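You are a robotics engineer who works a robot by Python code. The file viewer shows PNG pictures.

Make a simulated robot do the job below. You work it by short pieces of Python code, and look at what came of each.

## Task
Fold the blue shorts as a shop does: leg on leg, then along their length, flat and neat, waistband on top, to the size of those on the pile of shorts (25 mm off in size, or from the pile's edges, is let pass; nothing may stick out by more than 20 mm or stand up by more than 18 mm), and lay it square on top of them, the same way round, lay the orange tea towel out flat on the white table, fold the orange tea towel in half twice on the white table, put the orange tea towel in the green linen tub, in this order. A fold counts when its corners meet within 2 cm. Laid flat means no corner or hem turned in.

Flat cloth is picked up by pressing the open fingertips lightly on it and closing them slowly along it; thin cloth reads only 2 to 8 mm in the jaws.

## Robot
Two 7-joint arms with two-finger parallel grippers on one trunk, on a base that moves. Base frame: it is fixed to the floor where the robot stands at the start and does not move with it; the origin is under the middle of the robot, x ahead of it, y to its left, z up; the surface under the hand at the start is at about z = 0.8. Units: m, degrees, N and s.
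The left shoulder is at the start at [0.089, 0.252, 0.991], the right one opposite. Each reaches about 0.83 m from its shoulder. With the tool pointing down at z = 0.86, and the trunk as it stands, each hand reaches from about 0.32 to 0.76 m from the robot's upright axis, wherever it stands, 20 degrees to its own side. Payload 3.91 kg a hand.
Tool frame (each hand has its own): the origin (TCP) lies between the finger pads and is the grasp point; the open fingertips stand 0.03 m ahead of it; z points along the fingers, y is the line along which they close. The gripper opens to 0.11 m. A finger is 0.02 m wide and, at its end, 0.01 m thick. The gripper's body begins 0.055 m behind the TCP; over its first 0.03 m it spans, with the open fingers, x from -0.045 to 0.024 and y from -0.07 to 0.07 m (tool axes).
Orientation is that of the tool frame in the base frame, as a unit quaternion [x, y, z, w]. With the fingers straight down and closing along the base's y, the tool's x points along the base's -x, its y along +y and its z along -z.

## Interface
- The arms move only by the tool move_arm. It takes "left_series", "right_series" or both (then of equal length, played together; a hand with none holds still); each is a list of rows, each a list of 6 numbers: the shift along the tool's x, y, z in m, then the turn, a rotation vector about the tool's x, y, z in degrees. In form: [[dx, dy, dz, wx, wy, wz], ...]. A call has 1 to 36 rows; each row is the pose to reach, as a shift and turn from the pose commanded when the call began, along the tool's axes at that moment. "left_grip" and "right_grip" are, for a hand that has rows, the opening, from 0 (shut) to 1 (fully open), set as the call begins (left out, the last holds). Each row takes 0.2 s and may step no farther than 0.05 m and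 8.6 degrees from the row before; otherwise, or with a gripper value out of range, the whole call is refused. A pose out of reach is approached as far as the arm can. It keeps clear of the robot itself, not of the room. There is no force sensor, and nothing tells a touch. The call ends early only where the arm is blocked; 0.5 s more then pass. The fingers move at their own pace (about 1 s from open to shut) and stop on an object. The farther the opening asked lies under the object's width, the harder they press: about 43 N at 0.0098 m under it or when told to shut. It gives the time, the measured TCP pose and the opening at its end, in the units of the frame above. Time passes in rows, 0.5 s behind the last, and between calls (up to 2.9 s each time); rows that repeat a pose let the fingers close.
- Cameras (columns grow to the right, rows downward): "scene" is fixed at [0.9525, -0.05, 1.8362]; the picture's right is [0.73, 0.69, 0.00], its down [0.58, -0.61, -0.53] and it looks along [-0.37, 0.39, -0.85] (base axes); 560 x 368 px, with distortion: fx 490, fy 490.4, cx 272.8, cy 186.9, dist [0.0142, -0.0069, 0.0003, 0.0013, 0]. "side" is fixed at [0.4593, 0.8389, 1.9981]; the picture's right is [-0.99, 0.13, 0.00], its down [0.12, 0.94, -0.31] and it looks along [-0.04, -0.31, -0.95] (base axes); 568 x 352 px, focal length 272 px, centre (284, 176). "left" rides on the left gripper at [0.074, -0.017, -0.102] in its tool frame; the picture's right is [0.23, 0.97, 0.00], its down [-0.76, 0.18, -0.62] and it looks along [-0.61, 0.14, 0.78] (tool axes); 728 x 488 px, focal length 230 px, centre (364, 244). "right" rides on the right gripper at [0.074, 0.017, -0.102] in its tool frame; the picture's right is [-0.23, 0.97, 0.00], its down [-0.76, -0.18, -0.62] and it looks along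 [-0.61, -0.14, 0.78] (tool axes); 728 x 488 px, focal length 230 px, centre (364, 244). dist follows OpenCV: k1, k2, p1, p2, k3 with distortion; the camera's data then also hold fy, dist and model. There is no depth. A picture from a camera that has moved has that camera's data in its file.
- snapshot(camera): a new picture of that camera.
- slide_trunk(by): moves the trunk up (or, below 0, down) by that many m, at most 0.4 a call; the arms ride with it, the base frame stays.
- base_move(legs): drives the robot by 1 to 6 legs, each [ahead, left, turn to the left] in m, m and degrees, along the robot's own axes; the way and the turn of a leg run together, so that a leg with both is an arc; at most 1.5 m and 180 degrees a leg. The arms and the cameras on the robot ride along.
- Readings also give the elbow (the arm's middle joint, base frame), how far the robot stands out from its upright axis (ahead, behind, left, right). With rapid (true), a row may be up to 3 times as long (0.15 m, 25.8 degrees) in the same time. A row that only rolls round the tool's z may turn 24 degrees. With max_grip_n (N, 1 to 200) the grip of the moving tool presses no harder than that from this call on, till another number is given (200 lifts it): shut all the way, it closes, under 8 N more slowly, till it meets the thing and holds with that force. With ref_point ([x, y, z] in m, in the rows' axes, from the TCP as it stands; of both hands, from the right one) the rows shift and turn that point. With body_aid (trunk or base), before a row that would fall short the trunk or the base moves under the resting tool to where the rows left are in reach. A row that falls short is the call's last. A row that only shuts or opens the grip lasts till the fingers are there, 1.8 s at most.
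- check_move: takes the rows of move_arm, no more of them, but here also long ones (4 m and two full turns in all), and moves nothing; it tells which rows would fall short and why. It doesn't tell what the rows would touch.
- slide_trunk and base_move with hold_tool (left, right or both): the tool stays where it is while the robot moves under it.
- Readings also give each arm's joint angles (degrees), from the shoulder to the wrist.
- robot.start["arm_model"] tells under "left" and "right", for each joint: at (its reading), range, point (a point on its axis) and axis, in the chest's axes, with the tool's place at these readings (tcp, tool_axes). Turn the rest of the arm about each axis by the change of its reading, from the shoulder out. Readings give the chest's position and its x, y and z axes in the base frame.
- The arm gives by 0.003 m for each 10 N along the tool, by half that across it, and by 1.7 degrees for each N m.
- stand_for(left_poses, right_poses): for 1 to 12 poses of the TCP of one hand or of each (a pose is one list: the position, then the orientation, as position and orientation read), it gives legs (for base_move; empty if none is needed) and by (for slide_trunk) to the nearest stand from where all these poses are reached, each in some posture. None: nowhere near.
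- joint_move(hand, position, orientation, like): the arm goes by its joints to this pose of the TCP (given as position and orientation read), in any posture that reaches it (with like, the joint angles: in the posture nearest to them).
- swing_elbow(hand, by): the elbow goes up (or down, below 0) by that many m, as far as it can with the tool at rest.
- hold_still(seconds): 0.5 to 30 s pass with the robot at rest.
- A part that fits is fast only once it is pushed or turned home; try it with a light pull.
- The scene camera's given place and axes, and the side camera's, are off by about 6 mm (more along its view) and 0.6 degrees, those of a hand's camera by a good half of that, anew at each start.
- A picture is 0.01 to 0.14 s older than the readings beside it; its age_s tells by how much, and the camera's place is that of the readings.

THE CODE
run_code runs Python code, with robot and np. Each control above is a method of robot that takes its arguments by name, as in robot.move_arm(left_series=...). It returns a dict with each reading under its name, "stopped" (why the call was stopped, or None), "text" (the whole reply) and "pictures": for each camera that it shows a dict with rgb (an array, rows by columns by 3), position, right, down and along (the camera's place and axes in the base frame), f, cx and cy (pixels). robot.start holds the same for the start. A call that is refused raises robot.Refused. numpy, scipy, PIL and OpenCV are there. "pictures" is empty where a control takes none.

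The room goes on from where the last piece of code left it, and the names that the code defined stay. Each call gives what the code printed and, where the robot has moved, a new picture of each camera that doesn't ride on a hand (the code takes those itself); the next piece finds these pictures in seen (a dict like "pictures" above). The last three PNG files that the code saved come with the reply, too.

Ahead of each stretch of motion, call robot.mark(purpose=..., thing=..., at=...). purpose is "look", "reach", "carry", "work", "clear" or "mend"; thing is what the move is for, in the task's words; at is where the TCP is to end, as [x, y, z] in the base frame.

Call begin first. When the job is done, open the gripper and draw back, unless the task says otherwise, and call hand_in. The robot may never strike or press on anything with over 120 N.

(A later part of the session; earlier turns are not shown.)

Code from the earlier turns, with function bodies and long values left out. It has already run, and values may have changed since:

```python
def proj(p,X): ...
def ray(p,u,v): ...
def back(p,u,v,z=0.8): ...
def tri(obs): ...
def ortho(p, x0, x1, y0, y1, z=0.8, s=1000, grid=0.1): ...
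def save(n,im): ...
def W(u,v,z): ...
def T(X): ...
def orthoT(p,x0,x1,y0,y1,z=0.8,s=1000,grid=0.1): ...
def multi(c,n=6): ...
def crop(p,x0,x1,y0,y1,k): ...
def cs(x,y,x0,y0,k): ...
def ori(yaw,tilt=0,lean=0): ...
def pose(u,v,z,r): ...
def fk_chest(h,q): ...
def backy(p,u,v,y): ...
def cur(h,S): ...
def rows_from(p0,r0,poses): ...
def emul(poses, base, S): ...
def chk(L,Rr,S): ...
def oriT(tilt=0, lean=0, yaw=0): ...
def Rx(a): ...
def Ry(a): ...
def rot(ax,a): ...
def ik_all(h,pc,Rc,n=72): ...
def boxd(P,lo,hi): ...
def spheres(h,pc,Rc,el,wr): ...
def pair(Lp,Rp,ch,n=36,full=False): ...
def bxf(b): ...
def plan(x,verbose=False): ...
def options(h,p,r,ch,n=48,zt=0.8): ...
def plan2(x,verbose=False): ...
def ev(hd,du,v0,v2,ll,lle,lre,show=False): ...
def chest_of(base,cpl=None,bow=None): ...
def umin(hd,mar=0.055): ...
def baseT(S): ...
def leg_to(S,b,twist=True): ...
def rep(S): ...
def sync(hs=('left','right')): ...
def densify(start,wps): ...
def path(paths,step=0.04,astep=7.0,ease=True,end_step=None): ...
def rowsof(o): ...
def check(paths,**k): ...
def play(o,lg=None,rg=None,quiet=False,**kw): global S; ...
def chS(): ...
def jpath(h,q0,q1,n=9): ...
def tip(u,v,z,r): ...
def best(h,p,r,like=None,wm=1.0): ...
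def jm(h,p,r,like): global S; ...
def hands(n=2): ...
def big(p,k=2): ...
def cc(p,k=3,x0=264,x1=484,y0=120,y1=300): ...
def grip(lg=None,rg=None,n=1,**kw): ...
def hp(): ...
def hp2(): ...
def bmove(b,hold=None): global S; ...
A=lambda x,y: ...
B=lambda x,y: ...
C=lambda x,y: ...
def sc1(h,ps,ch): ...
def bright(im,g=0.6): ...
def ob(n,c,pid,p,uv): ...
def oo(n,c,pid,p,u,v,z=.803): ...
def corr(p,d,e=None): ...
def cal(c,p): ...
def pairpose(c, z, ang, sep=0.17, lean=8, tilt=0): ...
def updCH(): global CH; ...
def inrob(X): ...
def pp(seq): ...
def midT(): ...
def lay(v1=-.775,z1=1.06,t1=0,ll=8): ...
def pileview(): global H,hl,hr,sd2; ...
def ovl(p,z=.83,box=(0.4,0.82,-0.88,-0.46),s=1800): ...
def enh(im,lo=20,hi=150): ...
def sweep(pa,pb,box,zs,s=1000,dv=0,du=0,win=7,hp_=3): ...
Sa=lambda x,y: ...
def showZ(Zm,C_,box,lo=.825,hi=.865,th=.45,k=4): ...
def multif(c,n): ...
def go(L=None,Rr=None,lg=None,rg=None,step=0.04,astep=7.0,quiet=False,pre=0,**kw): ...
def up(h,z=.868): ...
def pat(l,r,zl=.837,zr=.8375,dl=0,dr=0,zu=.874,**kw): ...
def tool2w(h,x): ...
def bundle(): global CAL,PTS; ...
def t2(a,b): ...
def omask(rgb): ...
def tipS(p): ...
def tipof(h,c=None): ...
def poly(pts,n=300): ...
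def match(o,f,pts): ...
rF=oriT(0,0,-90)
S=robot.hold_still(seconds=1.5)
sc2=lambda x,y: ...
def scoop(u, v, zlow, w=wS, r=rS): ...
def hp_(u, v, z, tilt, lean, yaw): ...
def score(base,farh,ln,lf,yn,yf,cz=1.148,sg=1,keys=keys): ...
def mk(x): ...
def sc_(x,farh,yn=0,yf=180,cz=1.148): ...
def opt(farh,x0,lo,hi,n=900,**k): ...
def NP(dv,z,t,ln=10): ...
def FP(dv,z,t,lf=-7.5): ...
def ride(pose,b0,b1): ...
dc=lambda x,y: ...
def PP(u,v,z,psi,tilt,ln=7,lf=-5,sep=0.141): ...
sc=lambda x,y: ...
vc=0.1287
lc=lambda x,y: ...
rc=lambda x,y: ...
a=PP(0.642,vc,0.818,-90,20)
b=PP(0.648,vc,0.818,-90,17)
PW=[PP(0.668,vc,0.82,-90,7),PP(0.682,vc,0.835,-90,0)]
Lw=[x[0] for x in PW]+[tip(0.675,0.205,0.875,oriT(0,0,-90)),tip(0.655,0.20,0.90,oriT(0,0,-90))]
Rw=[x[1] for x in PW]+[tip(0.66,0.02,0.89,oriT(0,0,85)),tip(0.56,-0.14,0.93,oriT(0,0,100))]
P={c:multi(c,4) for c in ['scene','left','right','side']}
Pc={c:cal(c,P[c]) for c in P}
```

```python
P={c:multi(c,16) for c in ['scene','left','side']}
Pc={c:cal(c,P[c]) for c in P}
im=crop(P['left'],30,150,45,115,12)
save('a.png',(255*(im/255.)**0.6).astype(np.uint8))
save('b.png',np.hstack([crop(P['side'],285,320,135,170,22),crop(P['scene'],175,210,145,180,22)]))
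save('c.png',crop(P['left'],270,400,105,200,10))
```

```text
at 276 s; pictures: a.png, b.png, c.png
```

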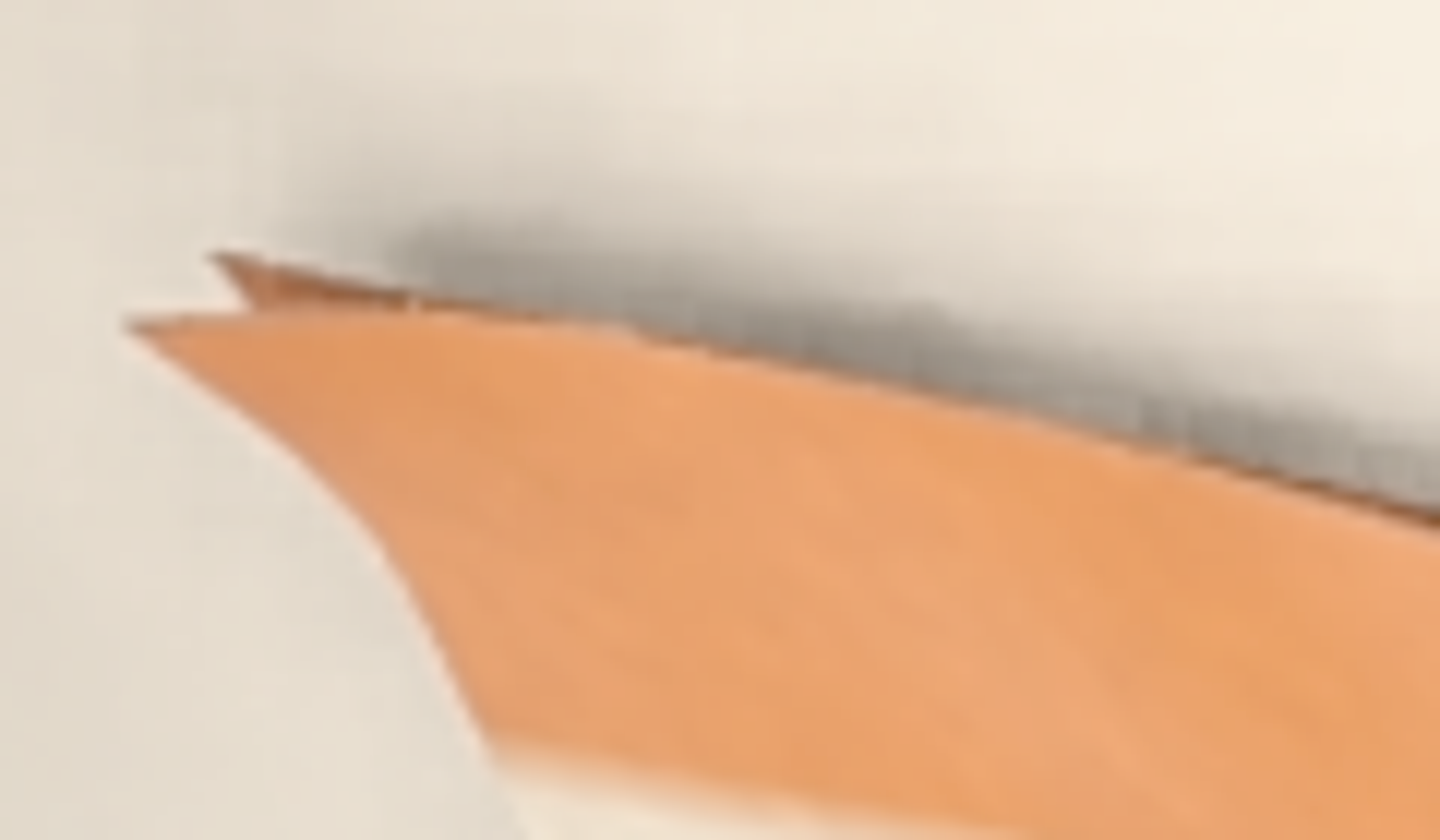

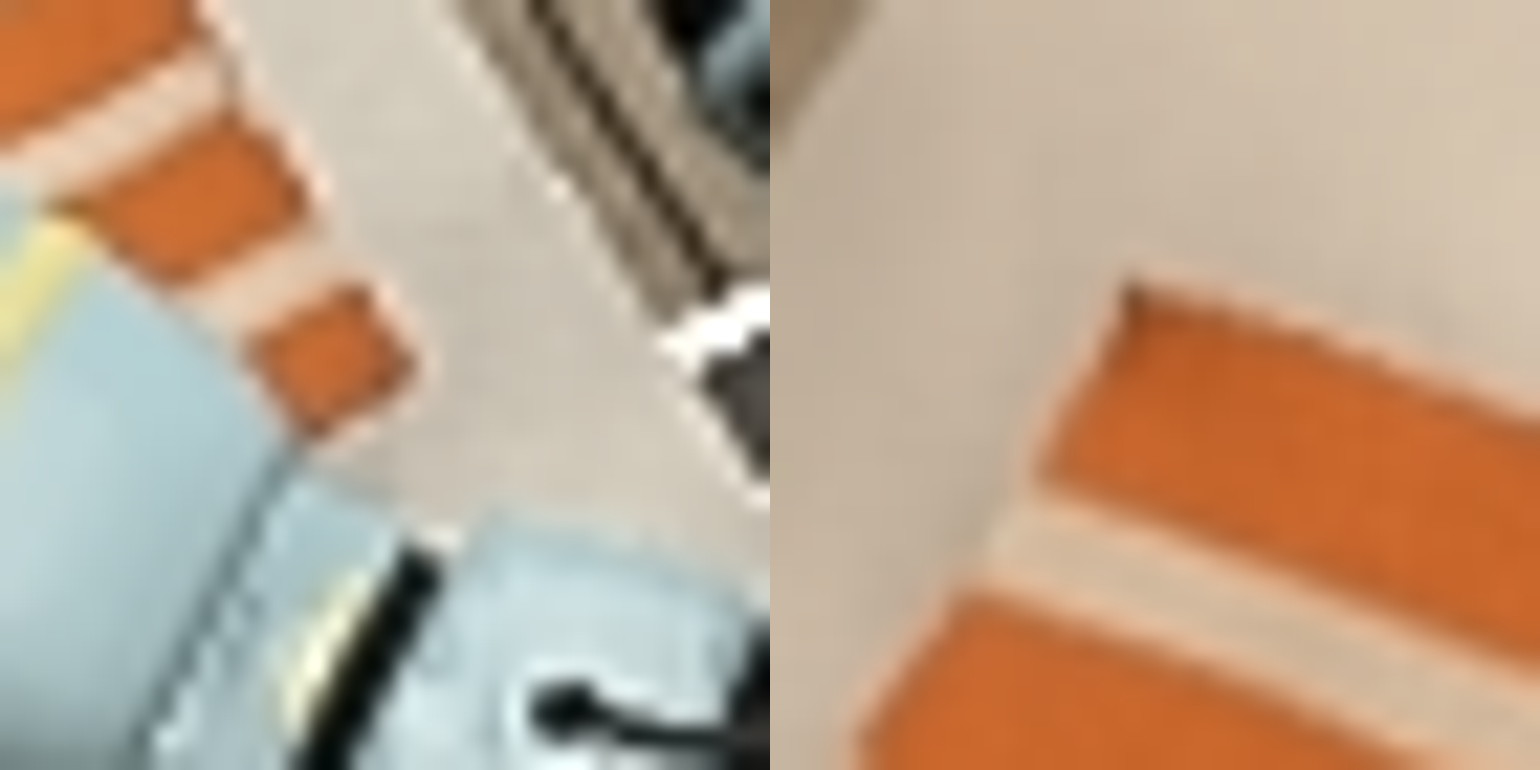

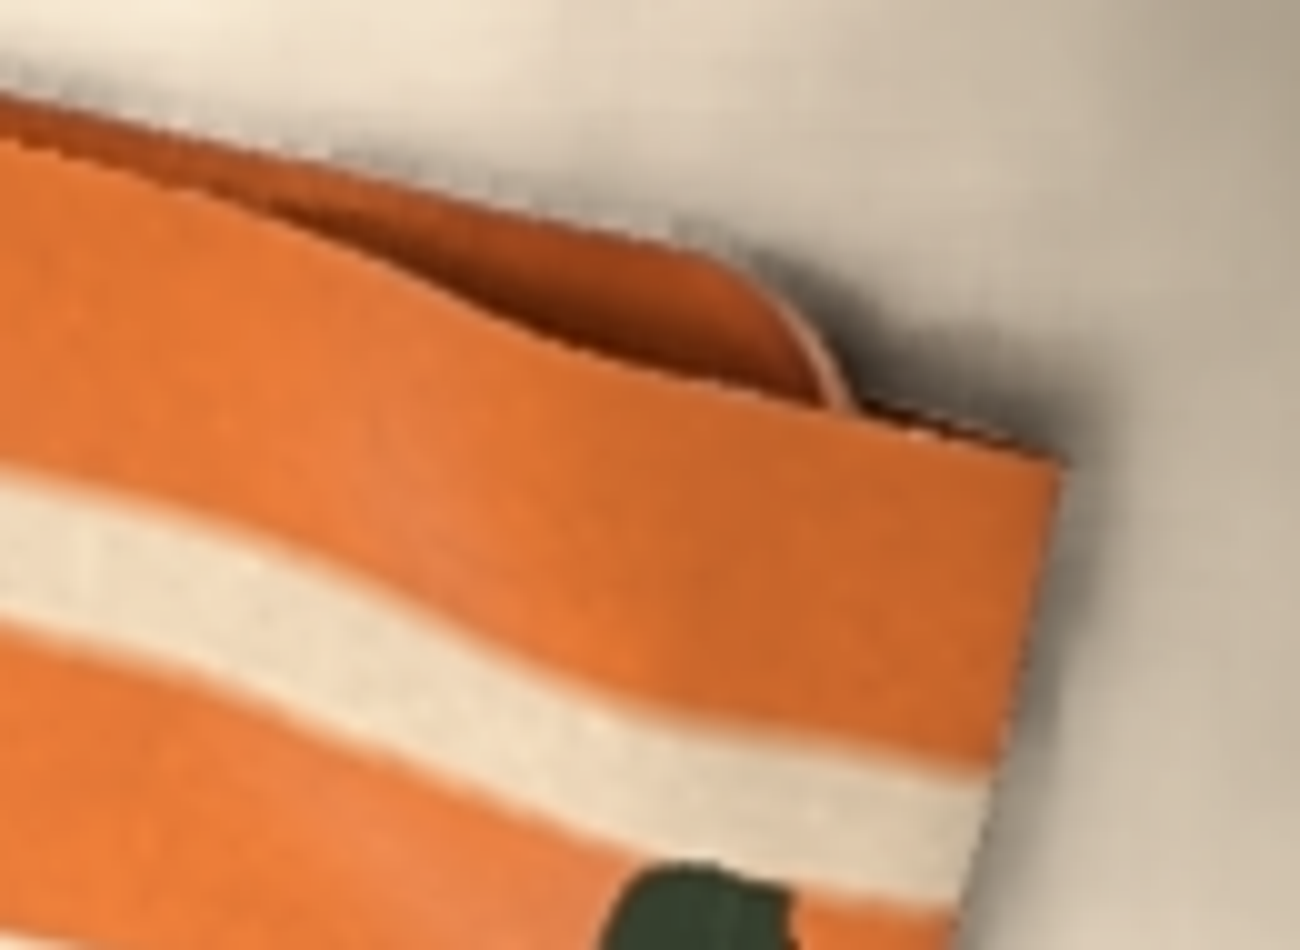

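```python
robot.mark(purpose='work',thing='orange tea towel',at=list(W(0.650,0.198,0.833)))
go([tip(0.647,0.198,0.83,rF),tip(0.650,0.198,0.803,rF)],None,step=0.025)
robot.mark(purpose='clear',thing='orange tea towel',at=list(W(0.64,0.15,0.91)))
go([tip(0.650,0.197,0.83,rF),tip(0.645,0.17,0.88,rF)],None,step=0.03,quiet=True)
P={c:multi(c,6) for c in ['scene','left','side']}
Pc={c:cal(c,P[c]) for c in P}
save('a.png',big(P['left'],1.6))
save('b.png',orthoT(Pc['scene'],0.33,0.72,-0.02,0.28,0.806,2400,0.05))
save('c.png',np.hstack([orthoT(Pc['scene'],0.70,1.10,0.25,0.75,z,1500,0.05) for z in [0.803,0.88]]))
```

```text
t 277.4 stopped None base [ 0.057  0.133 -0.1  ]
left [0.6502 0.1972 0.8345] z-ax [-0. -0. -1.] y-ax [ 1. -0. -0.] w 0.0270 q [105.6, 12.3, -92.6, 64.9, 82.6, -81.1, -36.6] el [0.45 0.42 1.08]
right [ 0.5602 -0.1396  0.96  ] z-ax [ 0.  0. -1.] y-ax [-0.99 -0.17 -0.  ] w 0.0271 q [141.8, 47.4, -122.2, 104.6, -76.4, 73.6, 130.7] el [ 0.35 -0.35  1.23]
left joints allow a turn about the tool's z of: [130.0, -210.0] chest 1.149
err mm {'left': array([ 0.2, -0.8,  1.5])} 5 rows
at 279 s; pictures: scene, side, a.png, b.png, c.png
```

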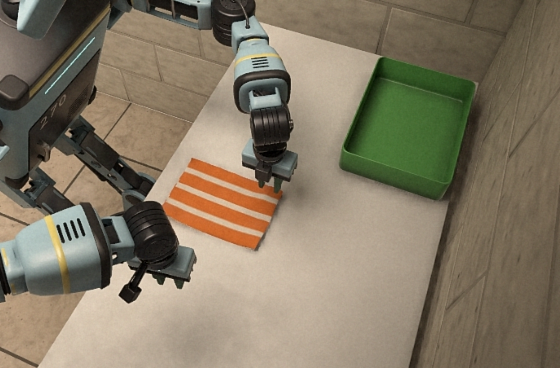

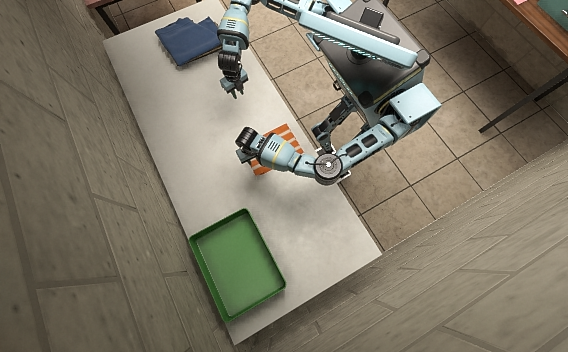

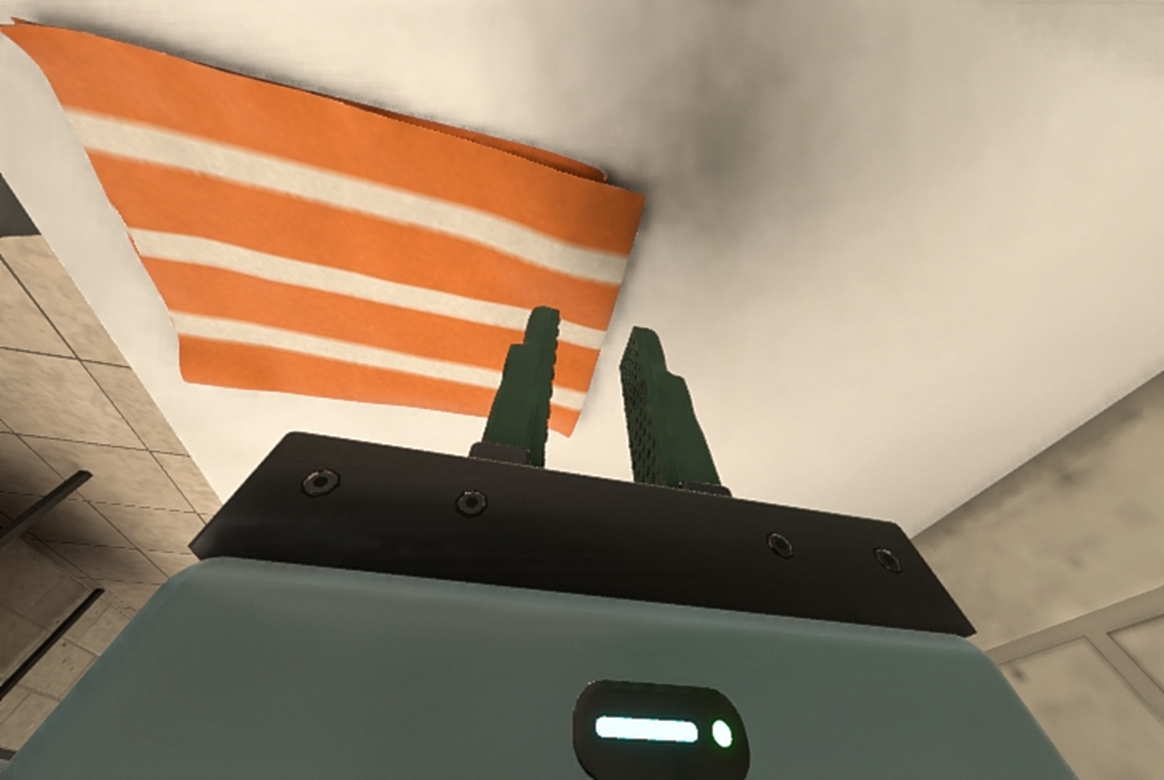

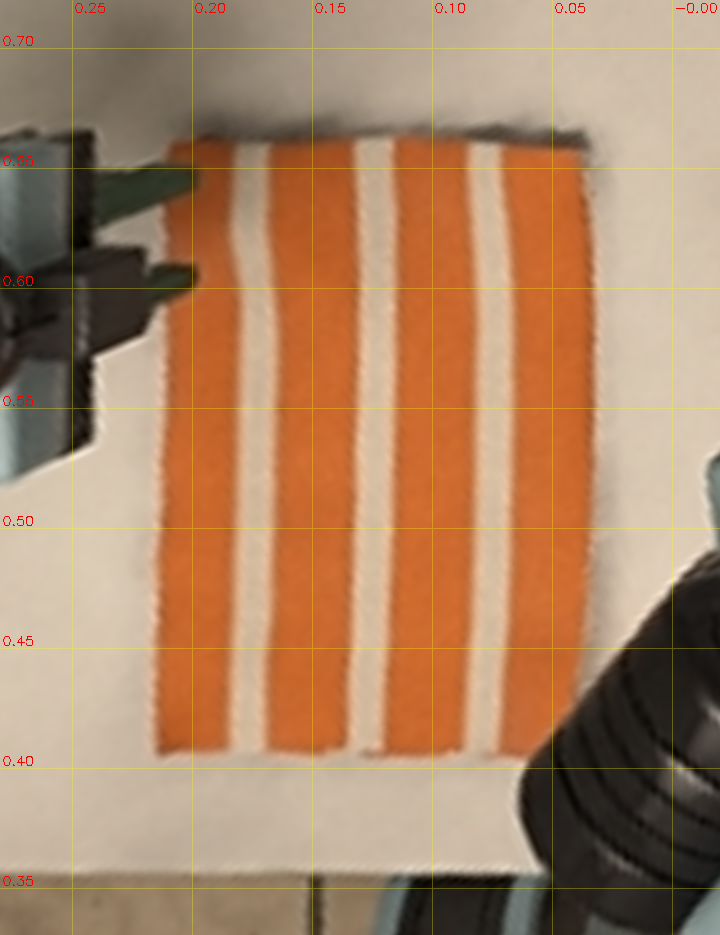

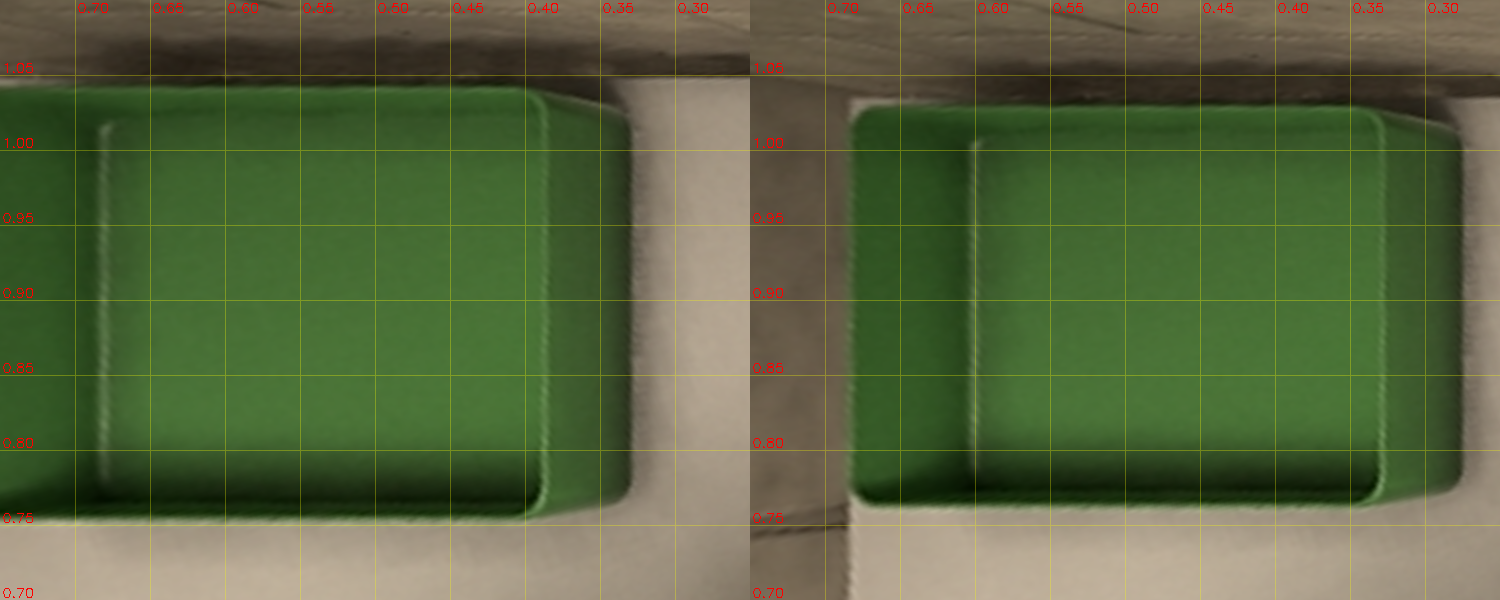

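```python
uT=0.895
def TP(v,z,t,ln=5,u=uT): return hp_(u,v,z,t,ln,0)
tk=[tip(0.625,0.123,0.80,oriT(2,0,-90)),tip(0.72,0.14,0.98,oriT(0,3,-70)),TP(0.24,1.035,0,8),TP(0.36,1.02,5,8),TP(0.48,0.95,10,6),TP(0.575,0.818,10,4),TP(0.60,0.818,0,4)]
res=[]
for hd in [0,-10,-20,-30]:
    for bv in [0.16,0.2,0.24,0.28,0.32]:
        bu=umin(hd)-0.035; ch=chest_of((bu,bv,hd)); s=[sc1('left',p,ch) for p in tk]
        res.append((min(x[0] for x in s),hd,round(bu,3),bv,[float(x[0]) for x in s],max(x[2][1] for x in s)))
res.sort(key=lambda x:-x[0])
for r in res[:8]: print(r)
```

```text
(np.float64(0.099), -20, np.float64(0.198), 0.2, [0.122, 0.104, 0.099, 0.104, 0.123, 0.129, 0.139], np.float64(0.65))
(np.float64(0.098), -20, np.float64(0.198), 0.16, [0.101, 0.11, 0.098, 0.101, 0.119, 0.099, 0.111], np.float64(0.61))
(np.float64(0.097), -20, np.float64(0.198), 0.24, [0.131, 0.104, 0.097, 0.107, 0.127, 0.153, 0.148], np.float64(0.68))
(np.float64(0.097), -30, np.float64(0.171), 0.32, [0.131, 0.103, 0.097, 0.103, 0.125, 0.161, 0.145], np.float64(0.72))
(np.float64(0.096), -10, np.float64(0.226), 0.16, [0.118, 0.104, 0.096, 0.108, 0.128, 0.096, 0.106], np.float64(0.62))
(np.float64(0.095), -30, np.float64(0.171), 0.28, [0.134, 0.108, 0.095, 0.1, 0.126, 0.16, 0.144], np.float64(0.7))
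(np.float64(0.094), -30, np.float64(0.171), 0.24, [0.123, 0.108, 0.094, 0.097, 0.138, 0.152, 0.151], np.float64(0.66))
(np.float64(0.093), -10, np.float64(0.226), 0.2, [0.118, 0.099, 0.093, 0.11, 0.128, 0.122, 0.131], np.float64(0.66))
at 279 s; pictures: none, as the robot has not moved
```

```python
rP=oriT(2,0,-90)
robot.mark(purpose='reach',thing='orange tea towel',at=list(tip(0.625,0.123,0.8015,rP)[0]))
bmove((0.175,0.22,-20),hold='left')
go([tip(0.627,0.126,0.84,rP)],None,lg=0.565,step=0.025)
P={c:multi(c,4) for c in ['scene','left']}
Pc={c:cal(c,P[c]) for c in P}
save('a.png',big(P['left'],1.5))
save('b.png',np.hstack([orthoT(Pc[c],0.50,0.72,-0.02,0.28,0.806,2400,0.05) for c in ['scene','left']]))
```

```text
t 282.2 stopped None base [  0.176   0.22  -19.9  ]
left [0.6435 0.1716 0.9101] z-ax [-0. -0. -1.] y-ax [ 1.   -0.01 -0.  ] w 0.0271 q [111.5, 33.0, -91.0, 109.7, 84.7, -87.7, 6.3] el [0.65 0.48 1.11]
right [ 0.5551 -0.2061  0.9601] z-ax [ 0. -0. -1.] y-ax [-0.98  0.17 -0.  ] w 0.0271 q [141.7, 47.4, -122.2, 104.6, -76.5, 73.6, 130.6] el [ 0.28 -0.33  1.23]
 chest 1.149
drift {'left': array([-1.5,  1.6,  0.1])}
t 283.5 stopped None base [  0.176   0.22  -19.9  ]
left [0.6284 0.1256 0.87  ] z-ax [-0.04 -0.   -1.  ] y-ax [ 1.    0.   -0.04] w 0.0622 q [107.0, 24.7, -92.3, 102.5, 82.3, -85.3, 8.2] el [0.65 0.43 1.09]
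right [ 0.5555 -0.2057  0.9604] z-ax [ 0. -0. -1.] y-ax [-0.98  0.17 -0.  ] w 0.0271 q [141.7, 47.4, -122.2, 104.6, -76.5, 73.6, 130.7] el [ 0.28 -0.33  1.23]
left joints allow a turn about the tool's z of: [180.0, -170.0] chest 1.1493
err mm {'left': array([ 0.3, -0.4,  0. ])} 4 rows
at 283 s; pictures: scene, side, a.png, b.png
```

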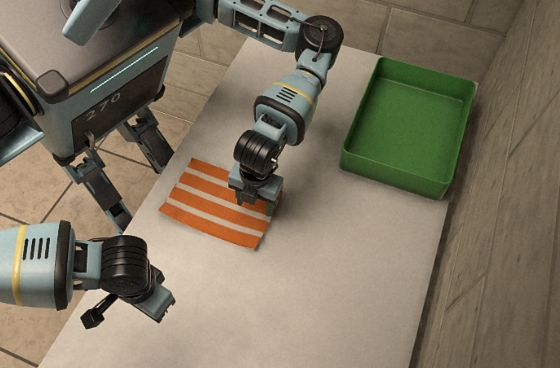

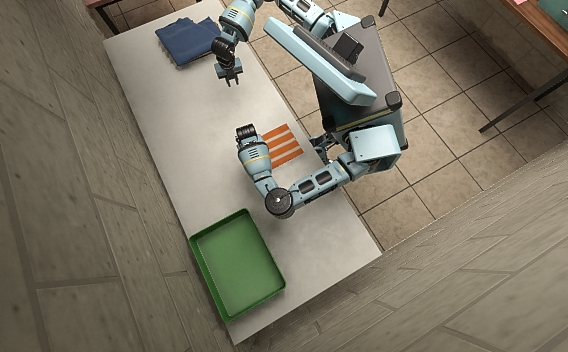

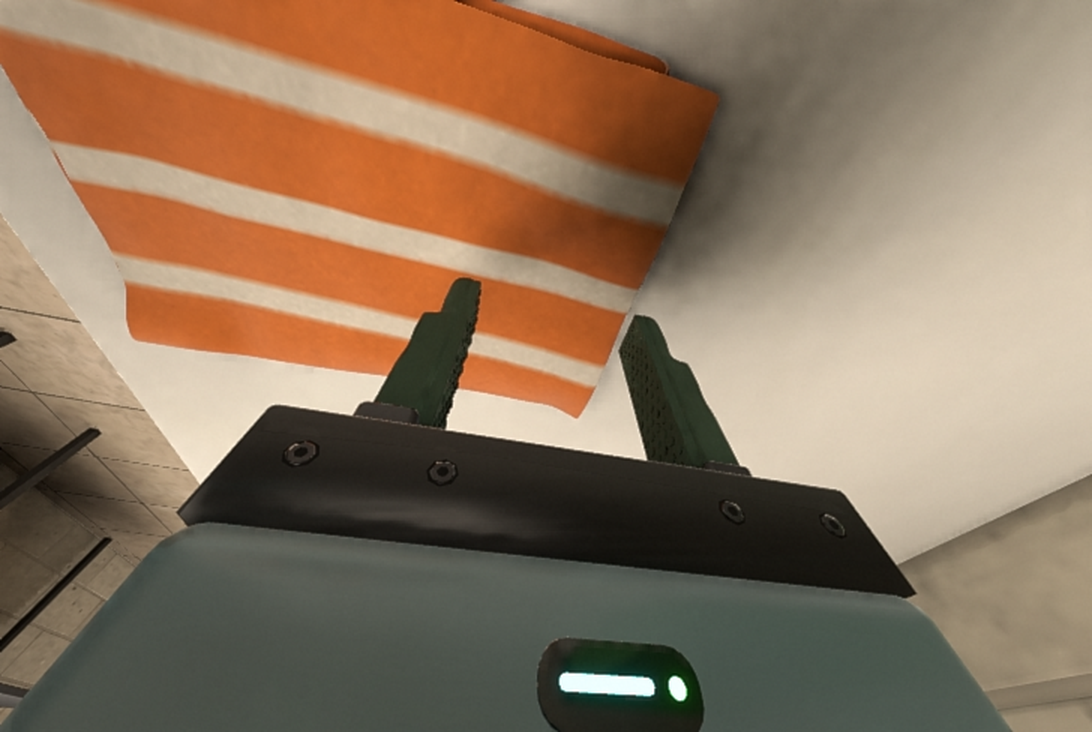

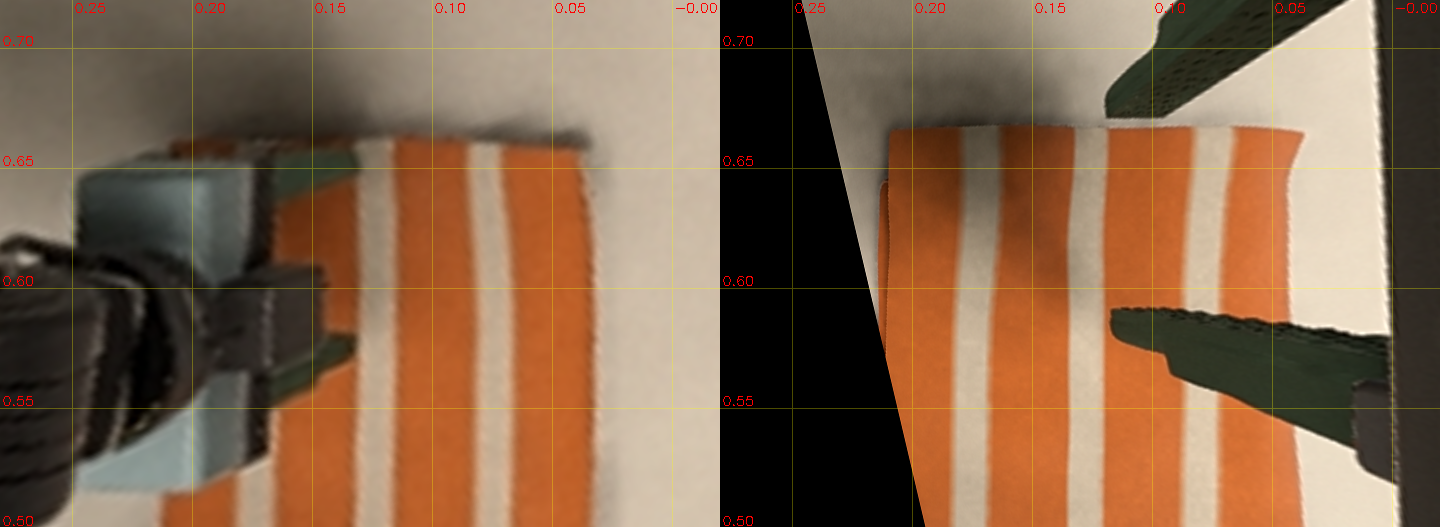

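```python
go([tip(0.628,0.126,0.815,rP),tip(0.628,0.126,0.8005,rP)],None,step=0.018)
P0={c:multi(c,1) for c in ['left']}
grip(0.25,None,3,max_grip_n=25)
P1={c:multi(c,1) for c in ['left']}
grip(0.0,None,1,max_grip_n=25); rep(S)
P2={c:multi(c,2) for c in ['left','scene']}
save('a.png',np.hstack([crop(Q['left'],240,500,0,290,2) for Q in [P0,P1,P2]]))
save('b.png',crop(P2['scene'],150,310,140,265,7))
```

```text
t 284.8 stopped None base [  0.176   0.22  -19.9  ]
left [0.6297 0.126  0.8329] z-ax [-0.03 -0.   -1.  ] y-ax [ 1.    0.   -0.03] w 0.0620 q [104.2, 24.0, -95.1, 100.4, 78.6, -81.9, 7.5] el [0.65 0.43 1.07]
right [ 0.555  -0.2055  0.9604] z-ax [ 0. -0. -1.] y-ax [-0.98  0.17 -0.  ] w 0.0271 q [141.7, 47.4, -122.2, 104.5, -76.5, 73.5, 130.7] el [ 0.28 -0.33  1.23]
left joints allow a turn about the tool's z of: [180.0, -170.0] chest 1.1494
err mm {'left': array([ 0.6, -0. ,  2.4])} 4 rows
t 288.5 stopped None base [  0.176   0.22  -19.9  ]
left [0.6295 0.1256 0.8331] z-ax [-0.03 -0.01 -1.  ] y-ax [ 1.    0.   -0.03] w 0.0126 q [104.0, 24.1, -94.9, 100.5, 78.6, -81.8, 7.6] el [0.65 0.43 1.07]
right [ 0.5551 -0.2056  0.9602] z-ax [ 0. -0. -1.] y-ax [-0.98  0.17 -0.  ] w 0.0271 q [141.7, 47.4, -122.2, 104.5, -76.5, 73.5, 130.6] el [ 0.28 -0.33  1.23]
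left joints allow a turn about the tool's z of: [180.0, -170.0] chest 1.1493
at 289 s; pictures: scene, side, a.png, b.png
```

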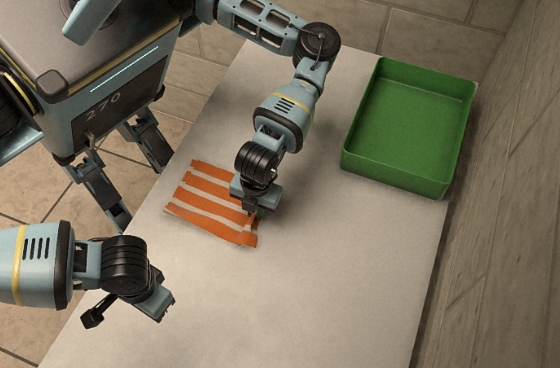

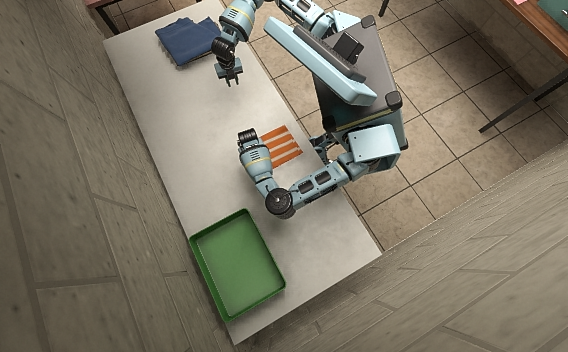

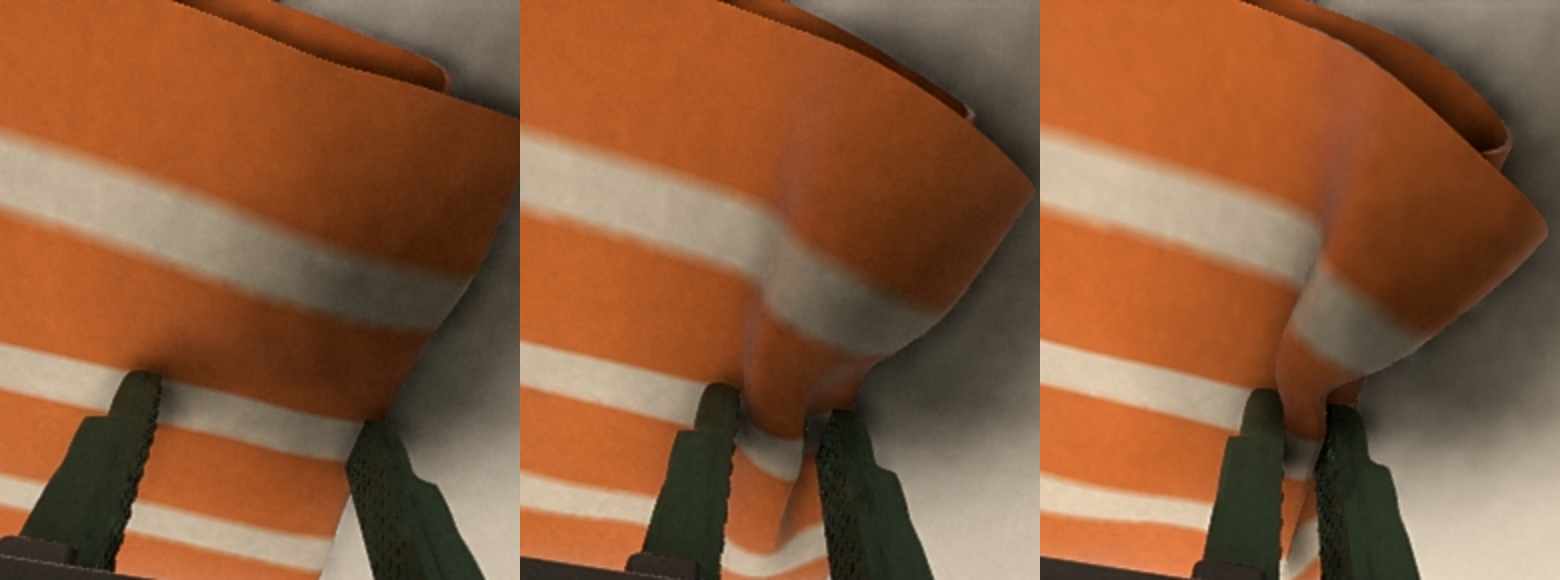

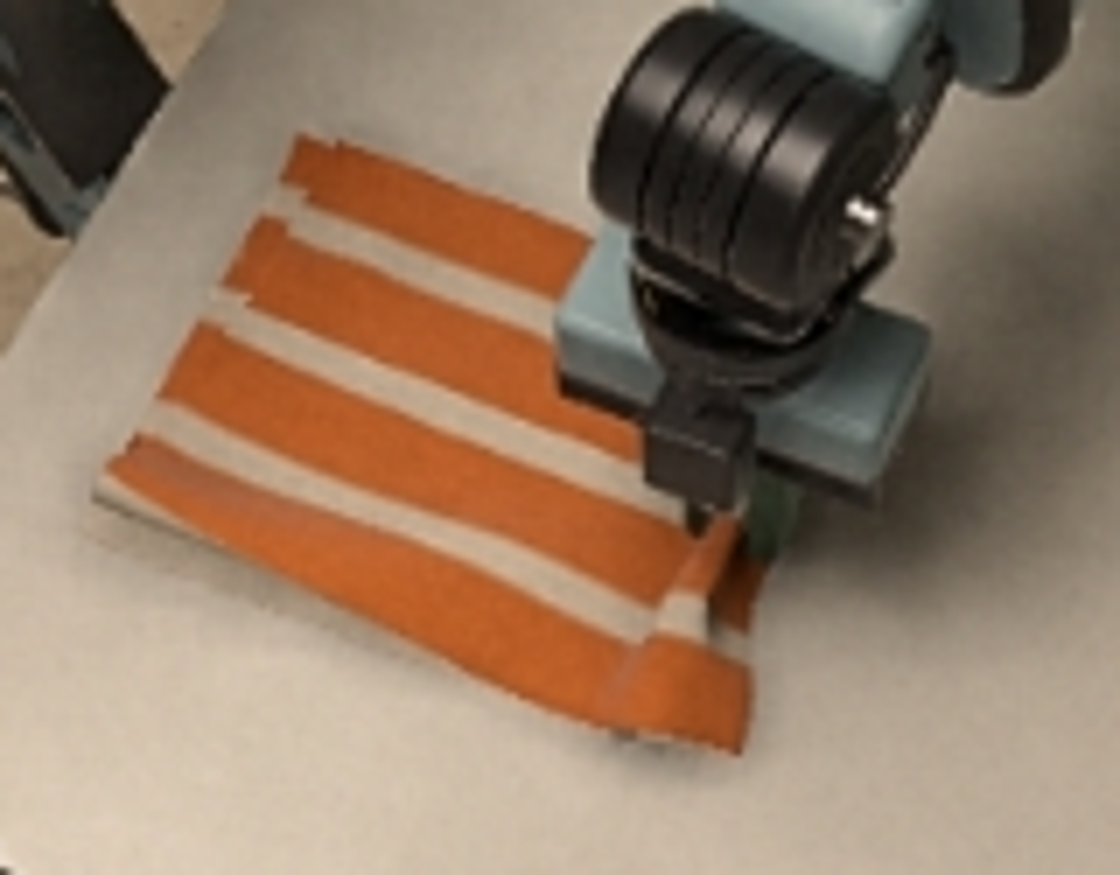

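```python
P={c:multi(c,8) for c in ['scene','left','side']}
Pc={c:cal(c,P[c]) for c in P}
save('a.png',np.hstack([orthoT(Pc[c],0.36,0.72,-0.02,0.28,0.806,2600,0.05) for c in ['scene','side']]))
save('b.png',big(P['left'],1.8))
```

```text
at 289 s; pictures: a.png, b.png
```

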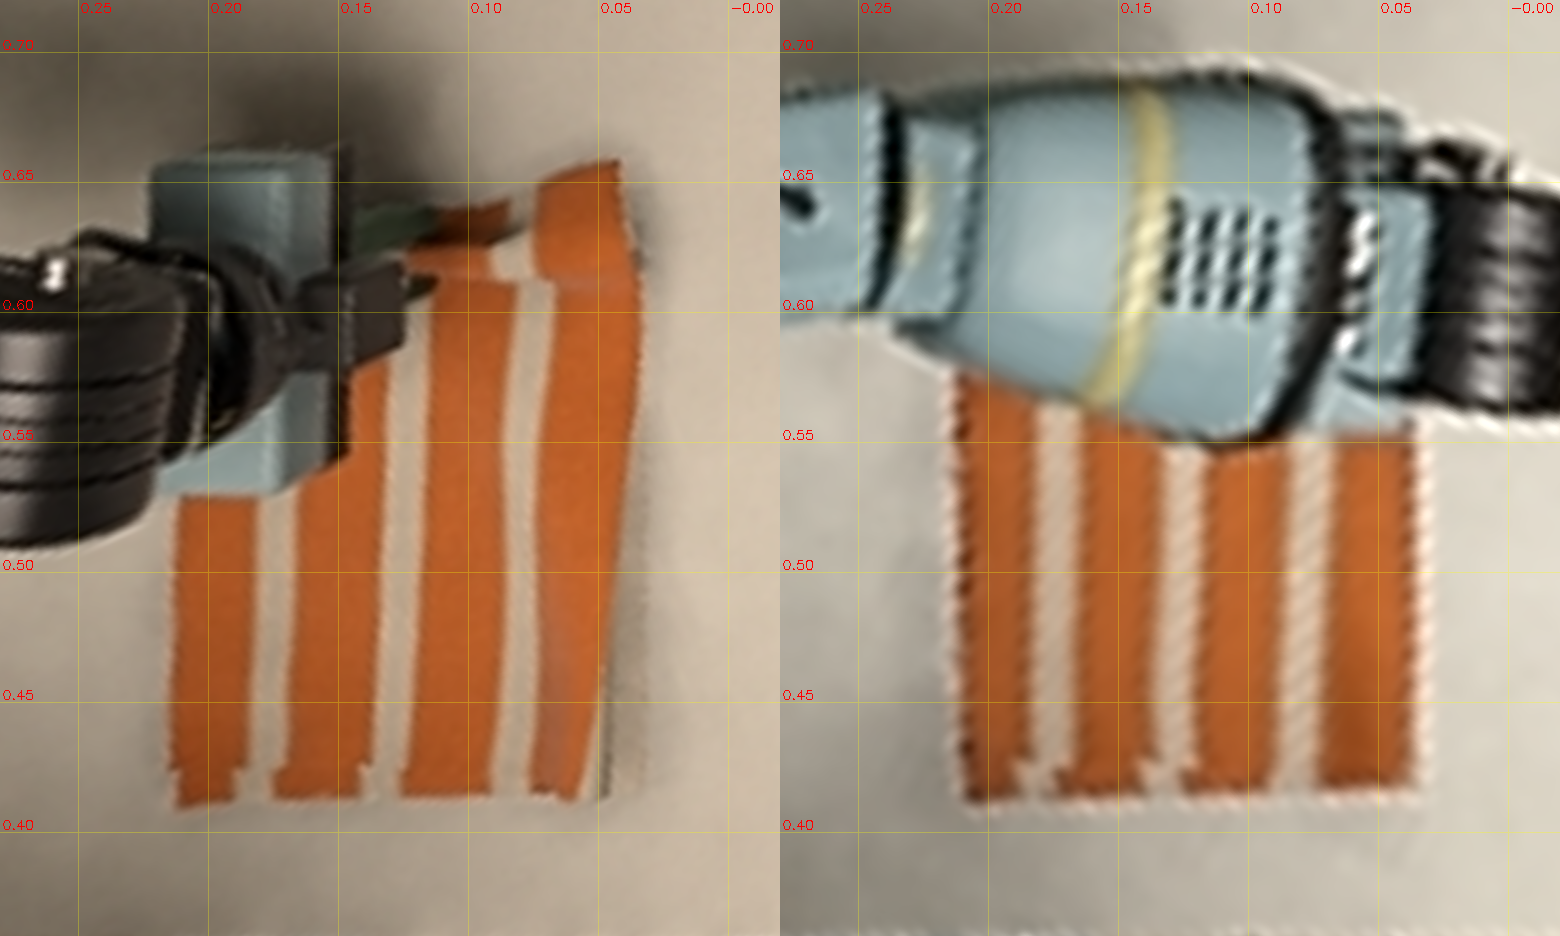

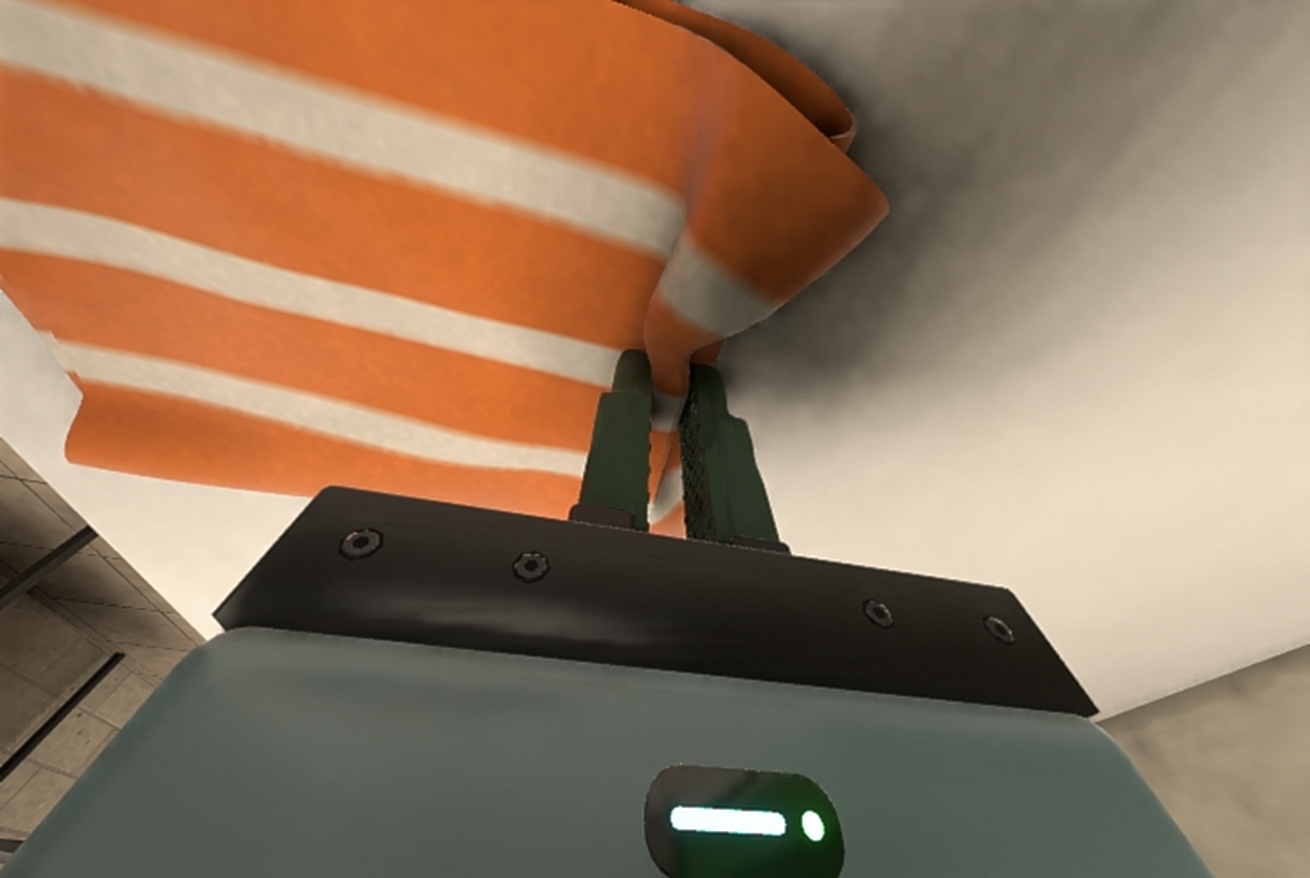

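```python
sync(); rep(S)
print(tipof('left'), tipof('right'))
```

```text
t 288.5 stopped None base [  0.176   0.22  -19.9  ]
left [0.6295 0.1256 0.8331] z-ax [-0.03 -0.01 -1.  ] y-ax [ 1.    0.   -0.03] w 0.0126 q [104.0, 24.1, -94.9, 100.5, 78.6, -81.8, 7.6] el [0.65 0.43 1.07]
right [ 0.5551 -0.2056  0.9602] z-ax [ 0. -0. -1.] y-ax [-0.98  0.17 -0.  ] w 0.0271 q [141.7, 47.4, -122.2, 104.5, -76.5, 73.5, 130.6] el [ 0.28 -0.33  1.23]
left joints allow a turn about the tool's z of: [180.0, -170.0] chest 1.1493
[0.62872855 0.12541993 0.80311165] [ 0.55513745 -0.20566045  0.93020012]
at 289 s; pictures: none, as the robot has not moved
```

```python
ps=multi('scene',4); pd=multi('side',4); pr=multi('right',3); pl=multi('left',3)
save('a.png',np.vstack([big(ps,2)[:,:1120], big(pd,2)[:,:1120]]) if isinstance(big(ps,2),np.ndarray) else ps['rgb'])
save('b.png',np.vstack([pl['rgb'],pr['rgb']]))
print(uT)
```

```text
0.895
at 289 s; pictures: a.png, b.png
```

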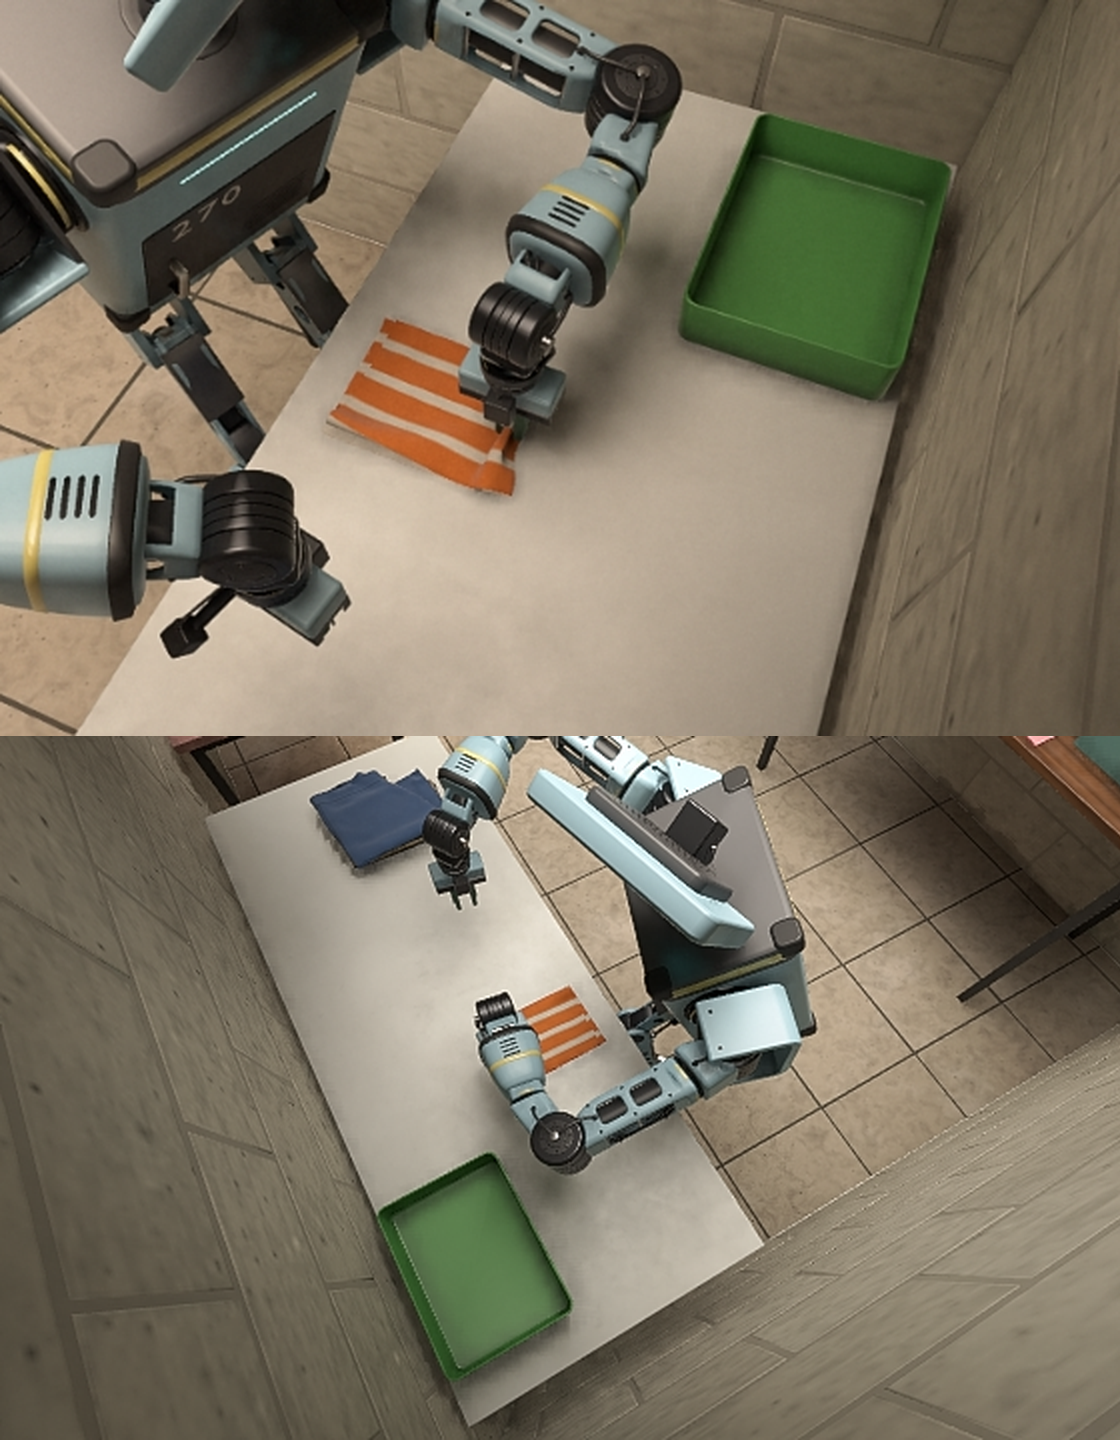

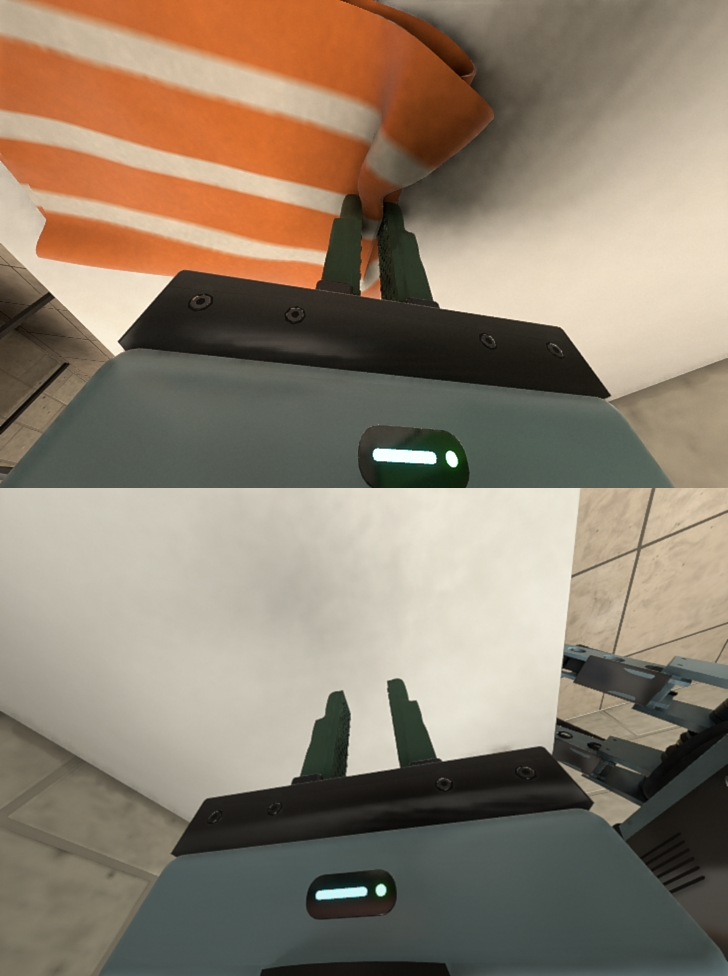

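```python
robot.mark(purpose="carry",thing="orange tea towel",at=list(TP(0.575,0.818,8,4)[0]))
go(L=[tip(0.645,0.127,0.86,oriT(2,0,-88)), tip(0.70,0.135,0.97,oriT(0,3,-72)), tip(0.79,0.175,1.03,oriT(0,6,-38)), TP(0.24,1.04,0,8)],step=0.03,astep=6.0)
pl=multi('left',4); ps=multi('scene',6); pd=multi('side',6)
save('a.png',big(pl,2)); save('b.png',big(ps,2))
```

```text
t 293.0 stopped None base [  0.176   0.22  -19.9  ]
left [0.8926 0.2375 1.0653] z-ax [ 0.13  0.   -0.99] y-ax [0. 1. 0.] w 0.0110 q [125.1, 27.1, -85.4, 56.6, 85.8, -96.5, 48.6] el [0.65 0.45 1.19]
right [ 0.5555 -0.2057  0.9603] z-ax [ 0. -0. -1.] y-ax [-0.98  0.17 -0.  ] w 0.0271 q [141.5, 47.3, -122.3, 104.5, -76.5, 73.4, 130.6] el [ 0.28 -0.33  1.23]
left joints allow a turn about the tool's z of: [220.0, -120.0] chest 1.1507
err mm {'left': array([ 1.7, -2.5, -4.4])} 20 rows
at 294 s; pictures: scene, side, a.png, b.png
```

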